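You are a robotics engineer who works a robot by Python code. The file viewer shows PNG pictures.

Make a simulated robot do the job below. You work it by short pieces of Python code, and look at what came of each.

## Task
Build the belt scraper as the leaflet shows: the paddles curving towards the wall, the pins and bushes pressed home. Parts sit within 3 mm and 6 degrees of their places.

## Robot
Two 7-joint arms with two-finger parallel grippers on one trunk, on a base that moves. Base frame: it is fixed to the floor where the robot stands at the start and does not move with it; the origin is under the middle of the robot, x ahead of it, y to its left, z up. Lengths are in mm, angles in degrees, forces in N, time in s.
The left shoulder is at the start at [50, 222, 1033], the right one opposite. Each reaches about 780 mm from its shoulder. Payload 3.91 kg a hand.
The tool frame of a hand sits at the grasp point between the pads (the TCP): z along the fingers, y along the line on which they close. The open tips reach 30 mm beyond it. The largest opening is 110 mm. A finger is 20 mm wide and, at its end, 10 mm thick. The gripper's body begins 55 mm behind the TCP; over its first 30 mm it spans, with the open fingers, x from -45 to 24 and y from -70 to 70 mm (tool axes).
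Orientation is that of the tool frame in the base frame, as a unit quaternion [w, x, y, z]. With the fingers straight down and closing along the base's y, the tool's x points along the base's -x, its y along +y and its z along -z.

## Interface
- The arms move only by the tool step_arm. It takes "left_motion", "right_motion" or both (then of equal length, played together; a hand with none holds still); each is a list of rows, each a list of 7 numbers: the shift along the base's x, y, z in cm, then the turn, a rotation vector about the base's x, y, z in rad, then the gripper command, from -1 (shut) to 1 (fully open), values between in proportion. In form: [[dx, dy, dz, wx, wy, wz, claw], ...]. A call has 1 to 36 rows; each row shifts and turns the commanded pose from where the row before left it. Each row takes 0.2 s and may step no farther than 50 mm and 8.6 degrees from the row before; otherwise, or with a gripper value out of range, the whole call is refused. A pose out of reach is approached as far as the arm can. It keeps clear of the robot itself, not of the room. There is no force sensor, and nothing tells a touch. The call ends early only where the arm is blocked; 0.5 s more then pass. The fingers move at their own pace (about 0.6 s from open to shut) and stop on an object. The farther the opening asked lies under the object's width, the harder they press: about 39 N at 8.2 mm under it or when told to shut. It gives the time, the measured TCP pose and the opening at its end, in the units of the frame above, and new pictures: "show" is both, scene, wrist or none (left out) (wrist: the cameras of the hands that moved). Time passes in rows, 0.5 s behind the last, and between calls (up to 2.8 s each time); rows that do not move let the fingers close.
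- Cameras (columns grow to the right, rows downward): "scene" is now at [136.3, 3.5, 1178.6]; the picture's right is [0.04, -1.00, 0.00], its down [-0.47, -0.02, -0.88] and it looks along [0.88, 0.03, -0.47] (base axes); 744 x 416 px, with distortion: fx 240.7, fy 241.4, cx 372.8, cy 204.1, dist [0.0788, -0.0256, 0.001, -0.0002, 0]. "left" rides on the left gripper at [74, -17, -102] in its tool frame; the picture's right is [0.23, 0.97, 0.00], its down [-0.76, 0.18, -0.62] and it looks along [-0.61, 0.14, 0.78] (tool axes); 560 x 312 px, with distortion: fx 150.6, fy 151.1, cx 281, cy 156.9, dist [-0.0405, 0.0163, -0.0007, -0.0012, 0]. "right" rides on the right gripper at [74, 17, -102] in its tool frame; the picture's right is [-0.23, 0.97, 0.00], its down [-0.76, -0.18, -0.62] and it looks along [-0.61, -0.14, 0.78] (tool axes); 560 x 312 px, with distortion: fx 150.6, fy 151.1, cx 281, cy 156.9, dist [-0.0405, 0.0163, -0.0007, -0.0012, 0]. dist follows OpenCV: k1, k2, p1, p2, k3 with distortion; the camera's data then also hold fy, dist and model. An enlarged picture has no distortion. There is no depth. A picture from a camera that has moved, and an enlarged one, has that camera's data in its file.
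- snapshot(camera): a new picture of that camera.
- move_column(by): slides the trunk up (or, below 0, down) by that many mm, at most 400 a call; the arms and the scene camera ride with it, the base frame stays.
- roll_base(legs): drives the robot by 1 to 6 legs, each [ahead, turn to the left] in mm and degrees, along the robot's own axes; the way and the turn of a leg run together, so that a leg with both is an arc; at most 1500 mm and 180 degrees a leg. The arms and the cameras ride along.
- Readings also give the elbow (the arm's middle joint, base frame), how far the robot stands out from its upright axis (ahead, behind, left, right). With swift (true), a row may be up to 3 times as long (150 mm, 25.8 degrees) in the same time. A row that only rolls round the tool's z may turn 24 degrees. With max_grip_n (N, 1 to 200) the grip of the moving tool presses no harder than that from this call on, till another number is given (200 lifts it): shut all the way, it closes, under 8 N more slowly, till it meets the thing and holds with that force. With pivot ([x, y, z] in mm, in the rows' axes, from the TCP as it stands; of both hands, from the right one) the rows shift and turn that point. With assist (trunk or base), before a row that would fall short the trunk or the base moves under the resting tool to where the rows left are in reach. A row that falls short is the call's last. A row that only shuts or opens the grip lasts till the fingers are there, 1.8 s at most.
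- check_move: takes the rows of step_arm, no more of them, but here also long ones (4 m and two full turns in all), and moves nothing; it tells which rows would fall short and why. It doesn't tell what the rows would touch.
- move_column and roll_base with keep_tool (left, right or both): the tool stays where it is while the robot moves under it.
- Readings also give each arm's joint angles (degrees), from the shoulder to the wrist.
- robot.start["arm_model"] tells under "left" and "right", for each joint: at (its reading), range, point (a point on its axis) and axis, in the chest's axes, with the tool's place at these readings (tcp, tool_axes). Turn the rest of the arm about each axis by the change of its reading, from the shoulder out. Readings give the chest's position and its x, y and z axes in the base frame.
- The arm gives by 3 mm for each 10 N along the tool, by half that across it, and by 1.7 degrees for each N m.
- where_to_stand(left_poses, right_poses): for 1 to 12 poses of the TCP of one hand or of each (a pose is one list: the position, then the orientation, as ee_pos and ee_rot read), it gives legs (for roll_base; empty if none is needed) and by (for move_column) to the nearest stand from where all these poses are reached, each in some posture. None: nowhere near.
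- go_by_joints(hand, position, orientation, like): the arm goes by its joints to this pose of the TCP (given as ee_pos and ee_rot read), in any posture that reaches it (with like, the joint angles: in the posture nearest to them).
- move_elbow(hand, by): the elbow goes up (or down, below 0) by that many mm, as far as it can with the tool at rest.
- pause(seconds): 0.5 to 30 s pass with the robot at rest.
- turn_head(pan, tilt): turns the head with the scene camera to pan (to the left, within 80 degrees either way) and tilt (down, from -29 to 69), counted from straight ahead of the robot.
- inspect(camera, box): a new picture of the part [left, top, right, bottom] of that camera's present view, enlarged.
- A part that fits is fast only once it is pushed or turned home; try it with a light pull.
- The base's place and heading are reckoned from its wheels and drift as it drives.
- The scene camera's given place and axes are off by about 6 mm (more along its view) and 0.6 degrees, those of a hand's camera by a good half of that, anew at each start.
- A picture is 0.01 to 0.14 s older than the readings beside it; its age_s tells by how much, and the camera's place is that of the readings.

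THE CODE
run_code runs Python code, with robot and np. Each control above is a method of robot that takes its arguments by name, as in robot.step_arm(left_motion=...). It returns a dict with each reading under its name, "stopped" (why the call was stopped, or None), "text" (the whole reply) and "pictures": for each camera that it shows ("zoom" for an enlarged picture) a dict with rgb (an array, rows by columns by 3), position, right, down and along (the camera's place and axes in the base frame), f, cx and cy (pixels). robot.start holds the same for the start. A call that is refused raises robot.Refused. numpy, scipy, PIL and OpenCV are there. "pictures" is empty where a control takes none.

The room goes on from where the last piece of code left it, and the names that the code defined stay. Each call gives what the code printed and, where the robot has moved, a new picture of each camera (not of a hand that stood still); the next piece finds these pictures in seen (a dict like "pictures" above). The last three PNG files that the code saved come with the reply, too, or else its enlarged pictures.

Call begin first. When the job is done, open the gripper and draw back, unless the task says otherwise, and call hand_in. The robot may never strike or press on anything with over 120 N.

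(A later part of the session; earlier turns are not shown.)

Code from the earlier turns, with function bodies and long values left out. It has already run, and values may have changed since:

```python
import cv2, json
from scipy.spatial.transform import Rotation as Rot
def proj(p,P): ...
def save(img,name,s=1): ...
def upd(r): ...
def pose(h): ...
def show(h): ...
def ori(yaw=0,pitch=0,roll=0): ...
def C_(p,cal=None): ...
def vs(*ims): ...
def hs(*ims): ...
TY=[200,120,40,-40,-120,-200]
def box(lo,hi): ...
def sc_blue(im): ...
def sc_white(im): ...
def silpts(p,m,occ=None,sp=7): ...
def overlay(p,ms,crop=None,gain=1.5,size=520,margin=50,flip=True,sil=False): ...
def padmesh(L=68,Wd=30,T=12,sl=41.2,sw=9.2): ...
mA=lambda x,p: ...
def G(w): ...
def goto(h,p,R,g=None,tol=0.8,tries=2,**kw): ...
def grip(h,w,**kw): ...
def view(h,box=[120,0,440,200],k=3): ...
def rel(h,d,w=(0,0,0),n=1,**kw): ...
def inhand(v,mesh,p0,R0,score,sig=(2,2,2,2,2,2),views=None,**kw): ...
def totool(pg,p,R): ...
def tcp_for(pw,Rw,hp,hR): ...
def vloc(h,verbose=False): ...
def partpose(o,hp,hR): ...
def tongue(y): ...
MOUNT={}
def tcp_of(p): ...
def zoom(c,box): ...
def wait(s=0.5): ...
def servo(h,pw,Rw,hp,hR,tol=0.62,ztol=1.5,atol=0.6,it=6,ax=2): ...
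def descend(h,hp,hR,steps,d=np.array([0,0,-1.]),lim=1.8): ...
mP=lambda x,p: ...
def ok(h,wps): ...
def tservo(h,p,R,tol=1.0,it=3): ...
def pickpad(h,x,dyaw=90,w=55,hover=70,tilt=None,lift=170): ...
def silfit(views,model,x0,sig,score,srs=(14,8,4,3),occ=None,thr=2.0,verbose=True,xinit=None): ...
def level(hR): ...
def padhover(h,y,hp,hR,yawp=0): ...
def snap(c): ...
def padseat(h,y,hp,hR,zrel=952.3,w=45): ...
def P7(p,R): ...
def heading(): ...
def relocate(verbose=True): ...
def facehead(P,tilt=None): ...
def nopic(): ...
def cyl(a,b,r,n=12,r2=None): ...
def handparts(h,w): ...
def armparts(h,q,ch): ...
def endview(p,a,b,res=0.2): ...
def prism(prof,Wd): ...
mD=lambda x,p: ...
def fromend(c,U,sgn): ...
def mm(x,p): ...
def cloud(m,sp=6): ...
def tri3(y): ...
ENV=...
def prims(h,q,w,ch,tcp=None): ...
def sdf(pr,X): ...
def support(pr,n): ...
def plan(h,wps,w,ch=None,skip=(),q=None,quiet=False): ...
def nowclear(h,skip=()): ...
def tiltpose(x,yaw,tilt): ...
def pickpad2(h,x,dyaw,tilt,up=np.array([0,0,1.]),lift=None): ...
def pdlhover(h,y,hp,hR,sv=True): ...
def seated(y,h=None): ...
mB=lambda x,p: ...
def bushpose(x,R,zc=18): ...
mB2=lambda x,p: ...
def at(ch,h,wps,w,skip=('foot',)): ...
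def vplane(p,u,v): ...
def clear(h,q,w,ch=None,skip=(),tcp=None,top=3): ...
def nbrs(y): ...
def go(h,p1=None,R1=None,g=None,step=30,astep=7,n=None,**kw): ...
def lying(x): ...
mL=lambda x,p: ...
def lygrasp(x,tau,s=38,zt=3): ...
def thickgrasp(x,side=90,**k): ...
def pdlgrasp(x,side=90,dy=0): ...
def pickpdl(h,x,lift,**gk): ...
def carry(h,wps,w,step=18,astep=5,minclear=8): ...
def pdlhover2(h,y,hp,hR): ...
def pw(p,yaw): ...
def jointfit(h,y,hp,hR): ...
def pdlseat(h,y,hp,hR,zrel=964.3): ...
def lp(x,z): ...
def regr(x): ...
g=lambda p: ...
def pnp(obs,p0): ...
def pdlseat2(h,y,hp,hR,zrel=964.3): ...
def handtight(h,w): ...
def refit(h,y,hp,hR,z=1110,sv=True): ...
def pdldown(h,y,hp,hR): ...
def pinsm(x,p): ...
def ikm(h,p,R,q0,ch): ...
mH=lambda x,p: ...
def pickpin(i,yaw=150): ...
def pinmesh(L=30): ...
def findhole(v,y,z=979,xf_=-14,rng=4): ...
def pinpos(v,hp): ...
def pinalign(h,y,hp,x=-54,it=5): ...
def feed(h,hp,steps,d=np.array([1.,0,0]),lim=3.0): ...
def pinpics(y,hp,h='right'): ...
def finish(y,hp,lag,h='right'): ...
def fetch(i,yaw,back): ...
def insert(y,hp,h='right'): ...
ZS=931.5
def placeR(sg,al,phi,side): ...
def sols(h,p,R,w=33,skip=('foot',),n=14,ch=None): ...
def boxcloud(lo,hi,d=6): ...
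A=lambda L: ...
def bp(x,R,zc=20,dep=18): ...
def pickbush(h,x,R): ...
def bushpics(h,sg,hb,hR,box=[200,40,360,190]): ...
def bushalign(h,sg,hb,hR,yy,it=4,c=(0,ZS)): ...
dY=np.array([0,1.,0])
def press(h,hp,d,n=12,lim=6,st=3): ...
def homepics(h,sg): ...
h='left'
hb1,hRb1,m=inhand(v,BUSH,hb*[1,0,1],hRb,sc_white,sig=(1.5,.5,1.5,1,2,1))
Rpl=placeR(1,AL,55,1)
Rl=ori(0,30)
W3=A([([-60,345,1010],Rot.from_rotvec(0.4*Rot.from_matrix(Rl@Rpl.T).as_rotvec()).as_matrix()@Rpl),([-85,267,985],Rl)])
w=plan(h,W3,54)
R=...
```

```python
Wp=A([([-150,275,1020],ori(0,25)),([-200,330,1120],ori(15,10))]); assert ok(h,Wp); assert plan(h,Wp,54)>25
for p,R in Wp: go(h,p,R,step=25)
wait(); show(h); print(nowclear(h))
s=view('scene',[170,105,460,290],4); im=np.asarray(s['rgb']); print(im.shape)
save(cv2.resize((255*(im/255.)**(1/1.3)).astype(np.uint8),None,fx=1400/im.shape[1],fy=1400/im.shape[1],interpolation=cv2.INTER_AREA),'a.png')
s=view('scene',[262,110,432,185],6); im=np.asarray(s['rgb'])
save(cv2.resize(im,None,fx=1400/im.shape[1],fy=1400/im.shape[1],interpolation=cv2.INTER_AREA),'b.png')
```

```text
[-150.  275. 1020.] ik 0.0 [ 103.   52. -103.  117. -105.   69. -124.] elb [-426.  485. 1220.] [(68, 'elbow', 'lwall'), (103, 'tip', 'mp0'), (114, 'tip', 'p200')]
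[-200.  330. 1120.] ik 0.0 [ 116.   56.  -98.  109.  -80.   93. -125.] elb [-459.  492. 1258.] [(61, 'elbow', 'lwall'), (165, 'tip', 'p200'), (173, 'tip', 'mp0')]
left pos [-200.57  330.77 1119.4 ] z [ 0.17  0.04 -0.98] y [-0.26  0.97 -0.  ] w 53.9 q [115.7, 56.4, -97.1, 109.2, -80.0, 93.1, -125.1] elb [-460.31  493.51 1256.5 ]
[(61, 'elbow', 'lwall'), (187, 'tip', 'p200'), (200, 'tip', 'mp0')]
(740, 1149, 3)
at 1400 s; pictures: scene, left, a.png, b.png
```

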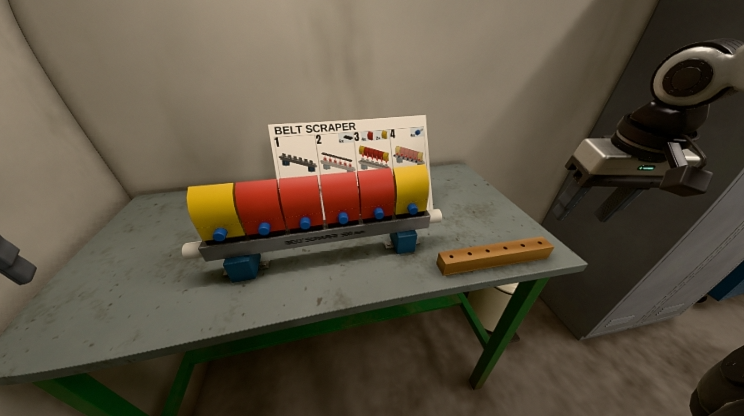

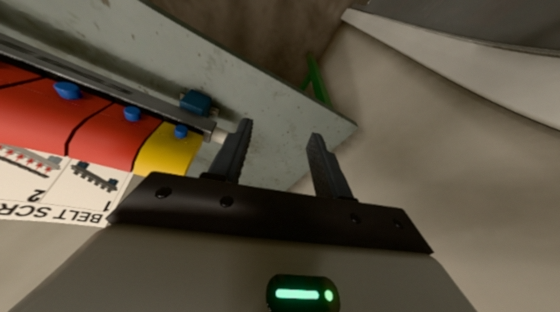

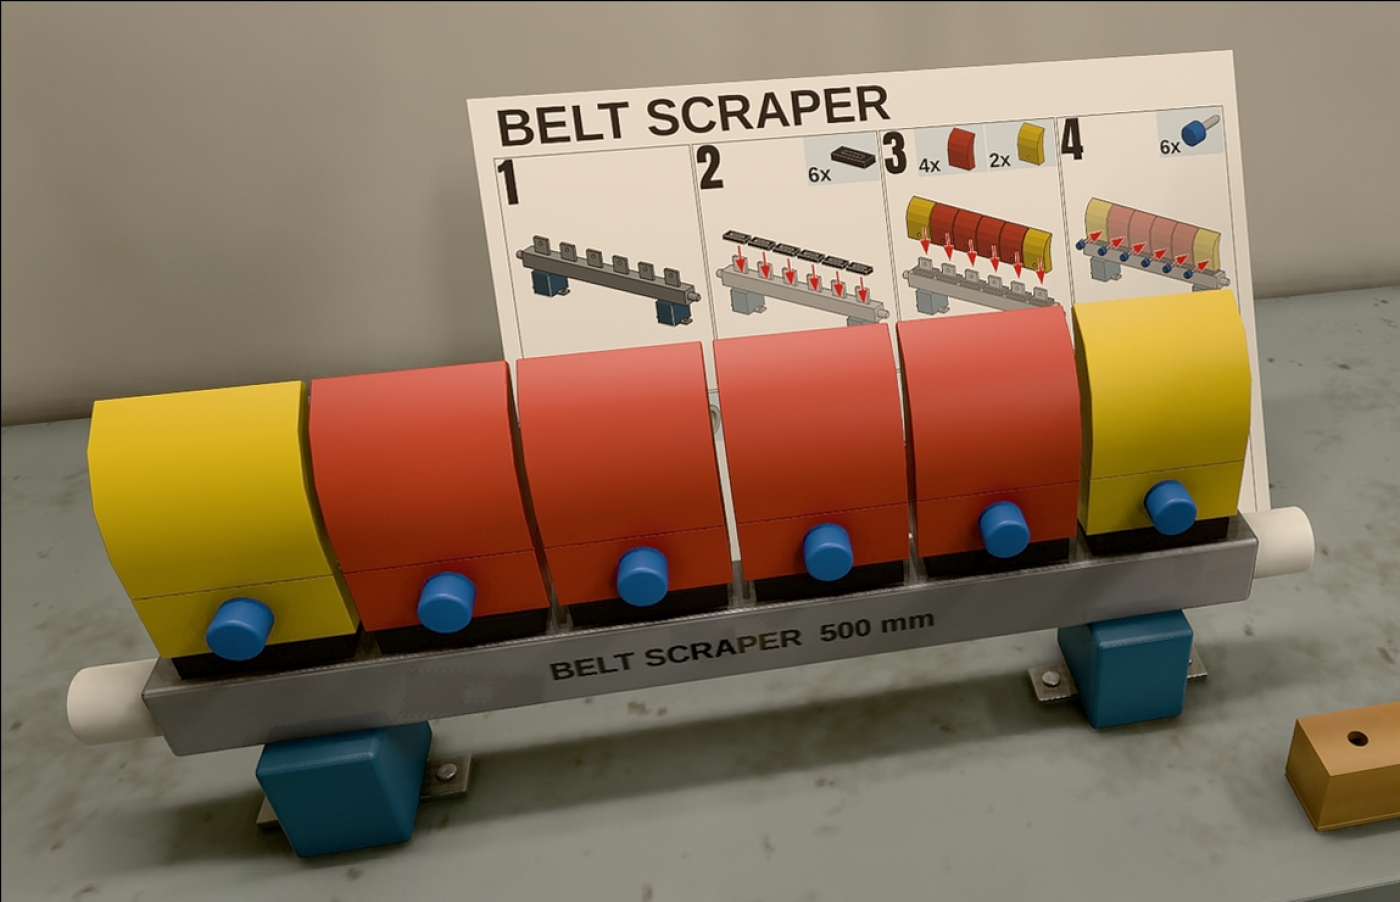

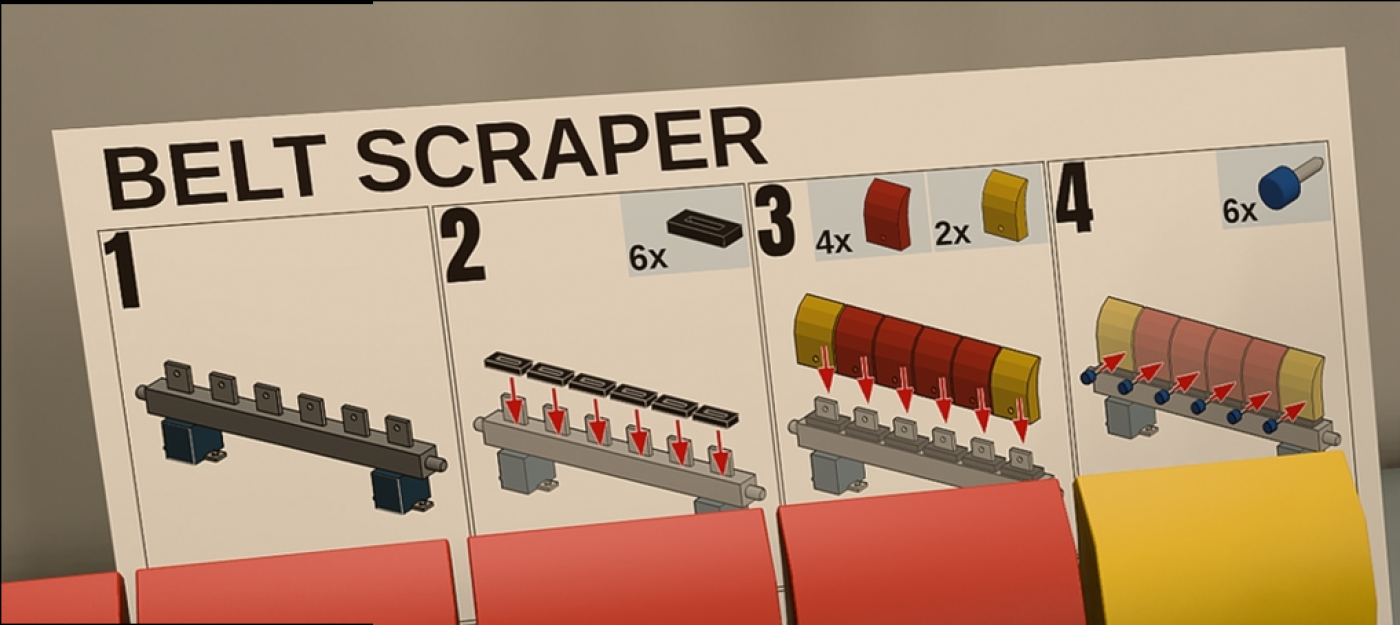

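```python
Rs=placeR(1,60,70,1); pc=np.array([-17,340,1130.]); ps=pc-Rs@MOUNT[h][0]; print(ps)
W4=A([([-110,370,1090],Rot.from_rotvec(0.5*Rot.from_matrix(Rs@pose(h)[1].T).as_rotvec()).as_matrix()@pose(h)[1]),(ps,Rs)])
o_=ok(h,W4); w=plan(h,W4,54); print(o_,w)
if o_ and w>30:
    for p,R in W4: go(h,p,R,step=25); print(nowclear(h,('foot',)))
    wait(); t=C_(snap(h)); print(t['position']); P=np.array([[-35,240,950],[40,240,950],[-35,-240,950],[40,-240,1070],[-35,240,1070],[40,240,1070]],float); uv=proj(t,P); print(uv)
    v=view(h,[uv[:,0].min(),uv[:,1].min(),uv[:,0].max(),uv[:,1].max()],6); im=np.asarray(v['rgb']); k=1000/max(im.shape[:2])
    save(cv2.resize((255*(im[::-1,::-1]/255.)**(1/1.3)).astype(np.uint8),None,fx=k,fy=k,interpolation=cv2.INTER_AREA),'a.png')
else: nopic()
```

```text
[   9.5   353.19 1006.45]
[-110.  370. 1090.] ik 0.0 [ 106.   50.  -97.   78.  -69.   84. -115.] elb [-419.  478. 1233.] [(63, 'elbow', 'lwall'), (167, 'tip', 'p200'), (185, 'tip', 'mp0')]
[   9.5   353.19 1006.45] ik 0.0 [  89.   29.  -93.   38.  -55.   72. -105.] elb [-332.  409. 1174.] [(56, 'tip', 'mb1'), (65, 'tip', 'stub1'), (84, 'tip', 'beam')]
True 56
[(77, 'elbow', 'lwall'), (127, 'tip', 'p200'), (155, 'tip', 'mb1')]
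[(53, 'tip', 'mb1'), (62, 'tip', 'stub1'), (82, 'tip', 'beam')]
[ -15.79  337.84 1121.88]
[[     356.3        51.43]
 [     285.37       45.02]
 [   14274.77   -46107.96]
 [-7929501.02 60983074.38]
 [     831.02     -906.06]
 [     189.62     -310.59]]
at 1403 s; pictures: scene, left, a.png
```

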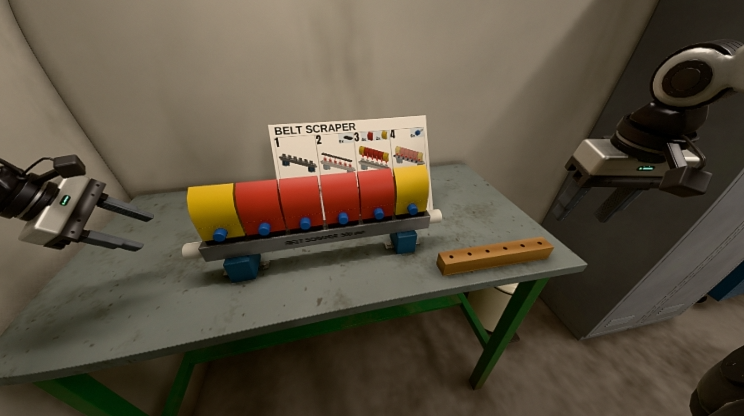

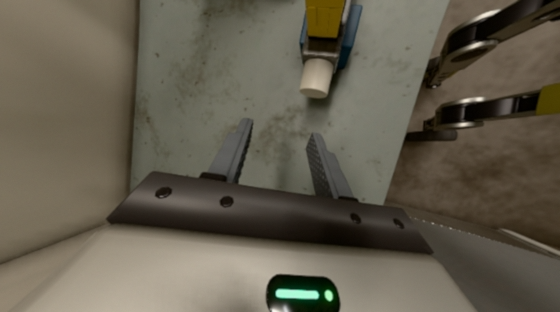

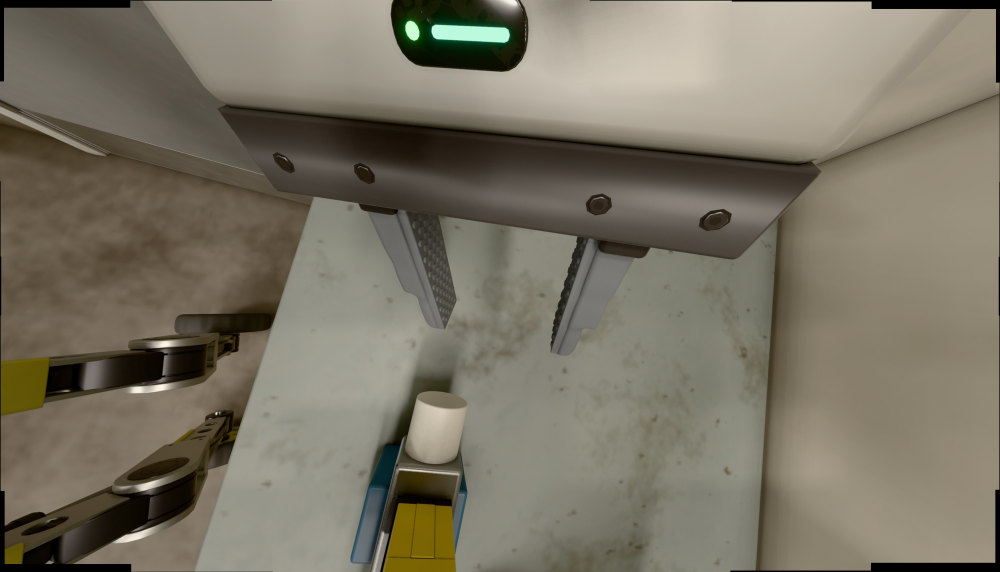

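```python
Rs=placeR(1,22,55,1); pc=np.array([-19,385,1110.]); ps=pc-Rs@MOUNT[h][0]; print(ps)
W5=A([(ps,Rs)])
o_=ok(h,W5); w=plan(h,W5,54); print(o_,w)
if o_ and w>30:
    for p,R in W5: go(h,p,R,step=20,astep=5); print(nowclear(h,('foot',)))
    wait(); t=C_(snap(h)); print(t['position']); P=np.array([[-40,240,945],[25,240,945],[-40,-240,950],[25,-240,1030],[-40,240,1020],[25,240,1020]],float); uv=proj(t,P); print(uv)
    lo=np.maximum(uv.min(0),0); hi=np.minimum(uv.max(0),[560,312])
    v=view(h,[lo[0],lo[1],hi[0],hi[1]],6); im=np.asarray(v['rgb']); k=1100/max(im.shape[:2])
    save(cv2.resize((255*(im[::-1,::-1]/255.)**(1/1.3)).astype(np.uint8),None,fx=k,fy=k,interpolation=cv2.INTER_AREA),'a.png')
else: nopic()
```

```text
[  28.02  318.33 1012.61]
left hand would fall short: row 1 (row 1: the arm is stretched; short by 23.0 mm and 23.0 degrees; no clear posture reaches the last pose from here; it does with the base 100.0 mm ahead and 0.0 to the left; it does with the tool turned by [0.0, -10.0, 28.0] degrees about the base axes; with assist the robot looks for a place from which the rows are in reach)
[  28.02  318.33 1012.61] ik 32.8 [  79.   14.  -71.    3.  -36.   95. -140.] elb [-299.  343. 1133.] [(32, 'tip', 'mb1'), (41, 'tip', 'stub1'), (51, 'tip', 'p200')]
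False 32
at 1403 s; pictures: scene, n.png
```

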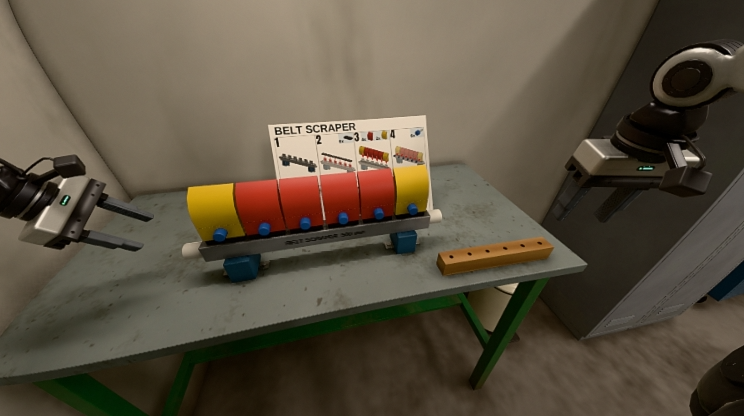

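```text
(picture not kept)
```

```python
Wb=A([W4[0],([-200,330,1120],ori(15,10))]); assert ok('left',Wb) and plan('left',Wb,54,quiet=True)>30
for p,R in Wb: go('left',p,R,step=25)
h='right'; Rs=ori(175,-20); ps=np.array([-17,-20,1175.])-Rs@MOUNT[h][0]; print(ps)
W6=A([([-150,-380,1090],ori(70,0)),([-130,-280,1085],ori(150,-12)),([-100,-120,1070],Rs),(ps,Rs)])
o_=ok(h,W6); w=plan(h,W6,54); print(o_,w)
if o_ and w>25:
    for p,R in W6: go(h,p,R,step=22,astep=6); print(nowclear(h,('foot',)))
    wait(); t=C_(snap(h)); print(t['position']); ims=[]
    for yy in TY:
        c=proj(t,[-20,yy,979])[0]; v=view(h,[c[0]-30,c[1]-20,c[0]+30,c[1]+20],6); hm=cyl([-29,yy,979],[-14,yy,979],10.3,20)
        ims.append(overlay(v,[],crop=hm[0],size=380,margin=45))
    save(vs(hs(*ims[:3]),hs(*ims[3:])),'a.png')
else: nopic()
```

```text
[ -50.08    0.31 1054.03]
[-150. -380. 1090.] ik 0.0 [ 15. 114. -14. 108. 113. -86. -47.] elb [-421. -477. 1295.] [(168, 'tip', 'rack'), (187, 'body', 'p-200'), (192, 'tip', 'mb-1')]
[-130. -280. 1085.] ik 0.0 [  -9.  116.   15.  121.  102.  -79. -101.] elb [-372. -457. 1308.] [(94, 'tip', 'p-200'), (107, 'tip', 'mp-200'), (121, 'tip', 'beam')]
[-100. -120. 1070.] ik 0.0 [-34. 141.  36. 120. 101. -58. -98.] elb [-287. -347. 1368.] [(69, 'tip', 'p-120'), (69, 'tip', 'p-40'), (75, 'tip', 'p-200')]
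[ -50.08    0.31 1054.03] ik 24.6 [-66. 146.  70. 103.  88. -73. -94.] elb [-205. -300. 1279.] [(24, 'tip', 'p40'), (26, 'tip', 'p-40'), (39, 'tip', 'p-120')]
True 24
at 1407 s; pictures: scene, left, n.png
```

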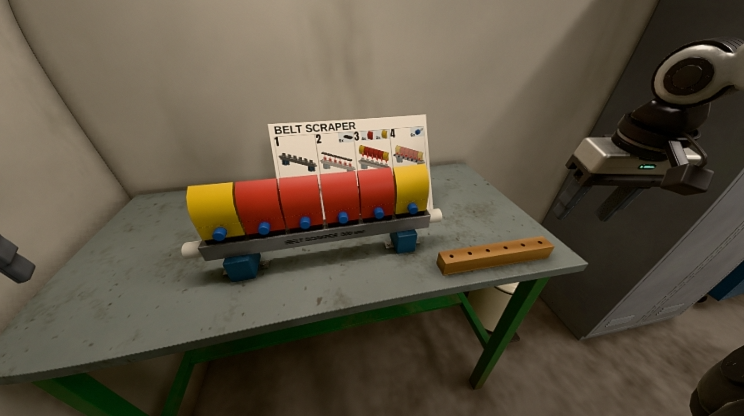

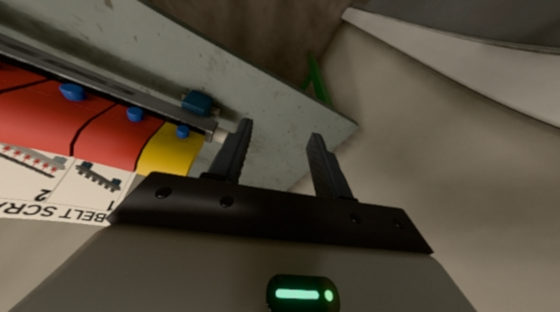

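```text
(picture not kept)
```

```python
upd(robot.move_elbow(hand='right',by=-150)); show(h)
Rs=ori(175,-10); ps=np.array([-17,-20,1185.])-Rs@MOUNT[h][0]; print(ps)
W6=A([([-150,-380,1085],ori(70,0)),([-130,-280,1075],ori(150,-12)),([-110,-120,1070],Rs),(ps,Rs)])
o_=ok(h,W6); w=plan(h,W6,54); print(o_,w)
if o_ and w>30:
    for p,R in W6:
        go(h,p,R,step=22,astep=6); c=nowclear(h,('foot',)); print(c); assert c[0][0]>25
    wait(); t=C_(snap(h)); print(t['position']); ims=[]
    for yy in TY:
        c=proj(t,[-20,yy,979])[0]; v=view(h,[c[0]-30,c[1]-20,c[0]+30,c[1]+20],6); hm=cyl([-29,yy,979],[-14,yy,979],10.3,20)
        ims.append(overlay(v,[],crop=hm[0],size=380,margin=45))
    save(vs(hs(*ims[:3]),hs(*ims[3:])),'a.png')
else: nopic()
```

```text
right pos [-192.47 -421.28 1078.7 ] z [ 0.17 -0.05 -0.98] y [ 0.26  0.96 -0.  ] w 53.7 q [72.1, 111.8, -59.1, 119.0, 96.6, -91.4, 37.2] elb [-495.89 -503.95 1213.8 ]
[ -70.48    2.09 1071.9 ]
[-150. -380. 1085.] ik 0.0 [  72.   93.  -54.  108.   97. -107.  -41.] elb [-399. -497. 1188.] [(164, 'tip', 'rack'), (170, 'body', 'p-200'), (181, 'tip', 'mb-1')]
[-130. -280. 1075.] ik 0.0 [  73.   79.  -54.  121.   85. -107.  -98.] elb [-336. -473. 1168.] [(91, 'tip', 'p-200'), (101, 'tip', 'mp-200'), (116, 'tip', 'beam')]
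[-110. -120. 1070.] ik 0.0 [  78.   49.  -59.  115.   81. -111. -102.] elb [-223. -371. 1145.] [(82, 'tip', 'p-120'), (83, 'tip', 'p-40'), (84, 'tip', 'mp-120')]
[ -70.48    2.09 1071.9 ] ik 0.0 [  83.   25.  -66.   93.   74. -110. -100.] elb [-176. -254. 1154.] [(45, 'tip', 'p40'), (50, 'tip', 'p-40'), (60, 'tip', 'mp40')]
True 45
[(165, 'tip', 'rack'), (169, 'body', 'p-200'), (180, 'tip', 'mb-1')]
[(92, 'tip', 'p-200'), (102, 'tip', 'mp-200'), (116, 'tip', 'beam')]
[(81, 'tip', 'p-120'), (81, 'tip', 'p-40'), (82, 'tip', 'mp-120')]
[(44, 'tip', 'p40'), (49, 'tip', 'p-40'), (61, 'tip', 'mp40')]
[ -20.84  -17.58 1188.16]
at 1419 s; pictures: scene, right, a.png
```

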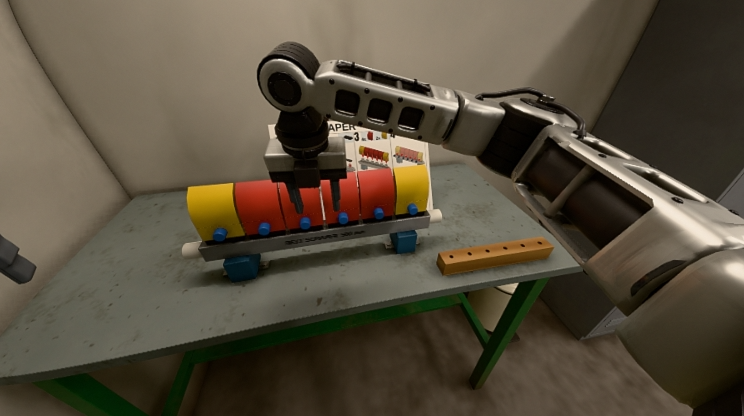

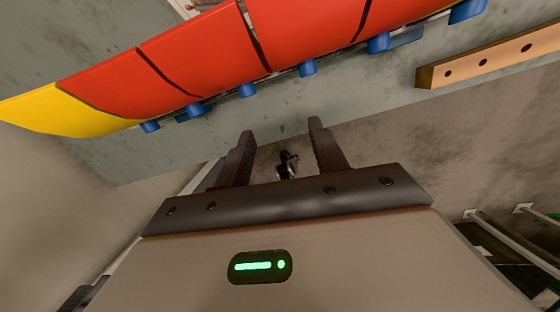

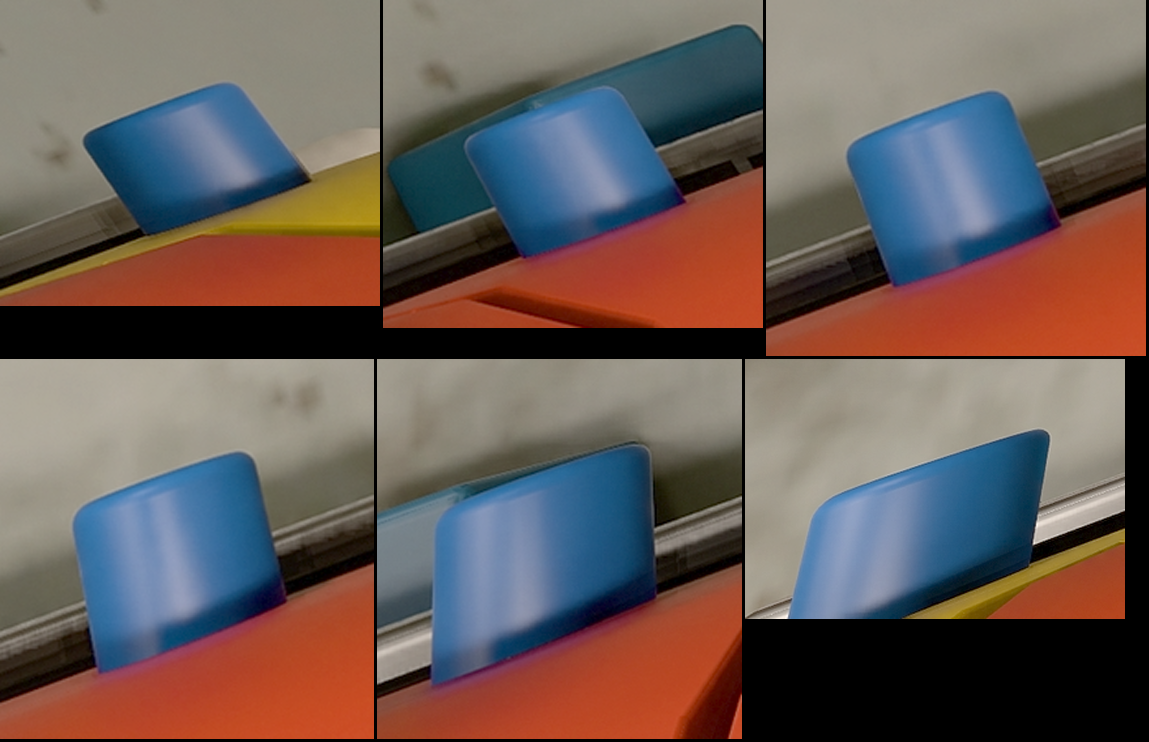

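```python
Wb=A([([-115,-120,1075],Rs),([-140,-280,1085],ori(150,-12)),([-200,-380,1110],ori(120,-10))]); assert ok(h,Wb) and plan(h,Wb,54,quiet=True)>30
for p,R in Wb: go(h,p,R,step=25,astep=6)
print(grip('right',110),grip('left',110)); upd(robot.pause(seconds=2)); show('right'); show('left'); print(nowclear('right'),nowclear('left'))
s=view('scene',[160,105,590,300],3); im=np.asarray(s['rgb'])
save(cv2.resize((255*(im/255.)**(1/1.3)).astype(np.uint8),None,fx=1400/im.shape[1],fy=1400/im.shape[1],interpolation=cv2.INTER_AREA),'a.png')
```

```text
109.9 110.0
right pos [-200.97 -379.86 1113.2 ] z [ 0.09 -0.15 -0.98] y [-0.86 -0.5   0.  ] w 109.9 q [90.0, 99.0, -62.8, 122.7, 94.5, -114.0, -85.0] elb [-432.66 -505.35 1184.6 ]
left pos [-200.13  330.84 1121.7 ] z [ 0.17  0.04 -0.98] y [-0.26  0.97 -0.01] w 110.0 q [116.1, 56.2, -96.5, 108.8, -79.4, 93.8, -125.4] elb [-462.34  492.88 1254.4 ]
[(181, 'tip', 'p-200'), (193, 'tip', 'rack'), (201, 'tip', 'mp-200')] [(60, 'elbow', 'lwall'), (175, 'tip', 'p200'), (186, 'tip', 'mp0')]
at 1428 s; pictures: scene, right, left, a.png
```

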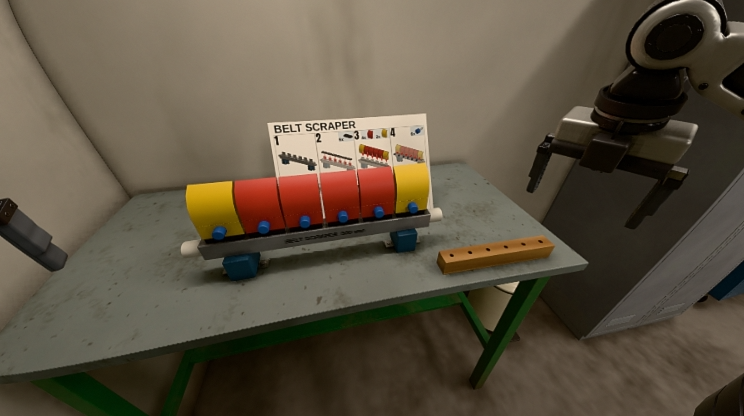

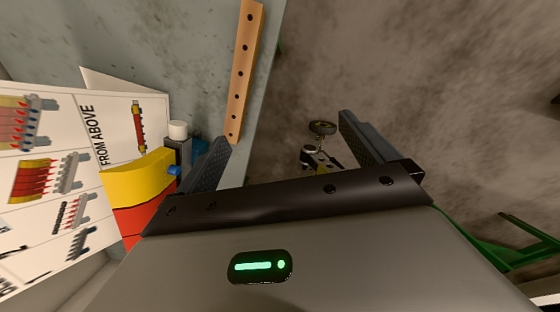

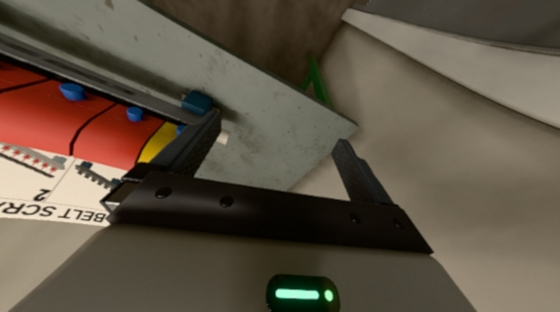

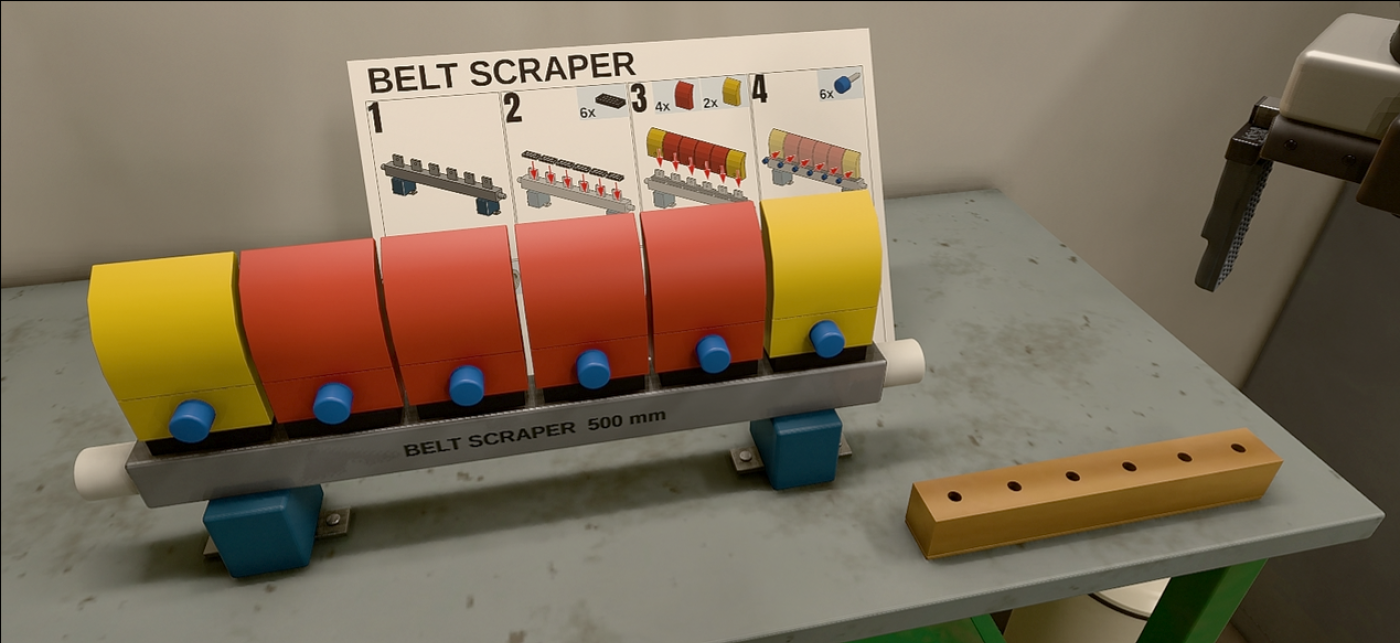

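Request:
hand_in()

```text
Handed in.
```

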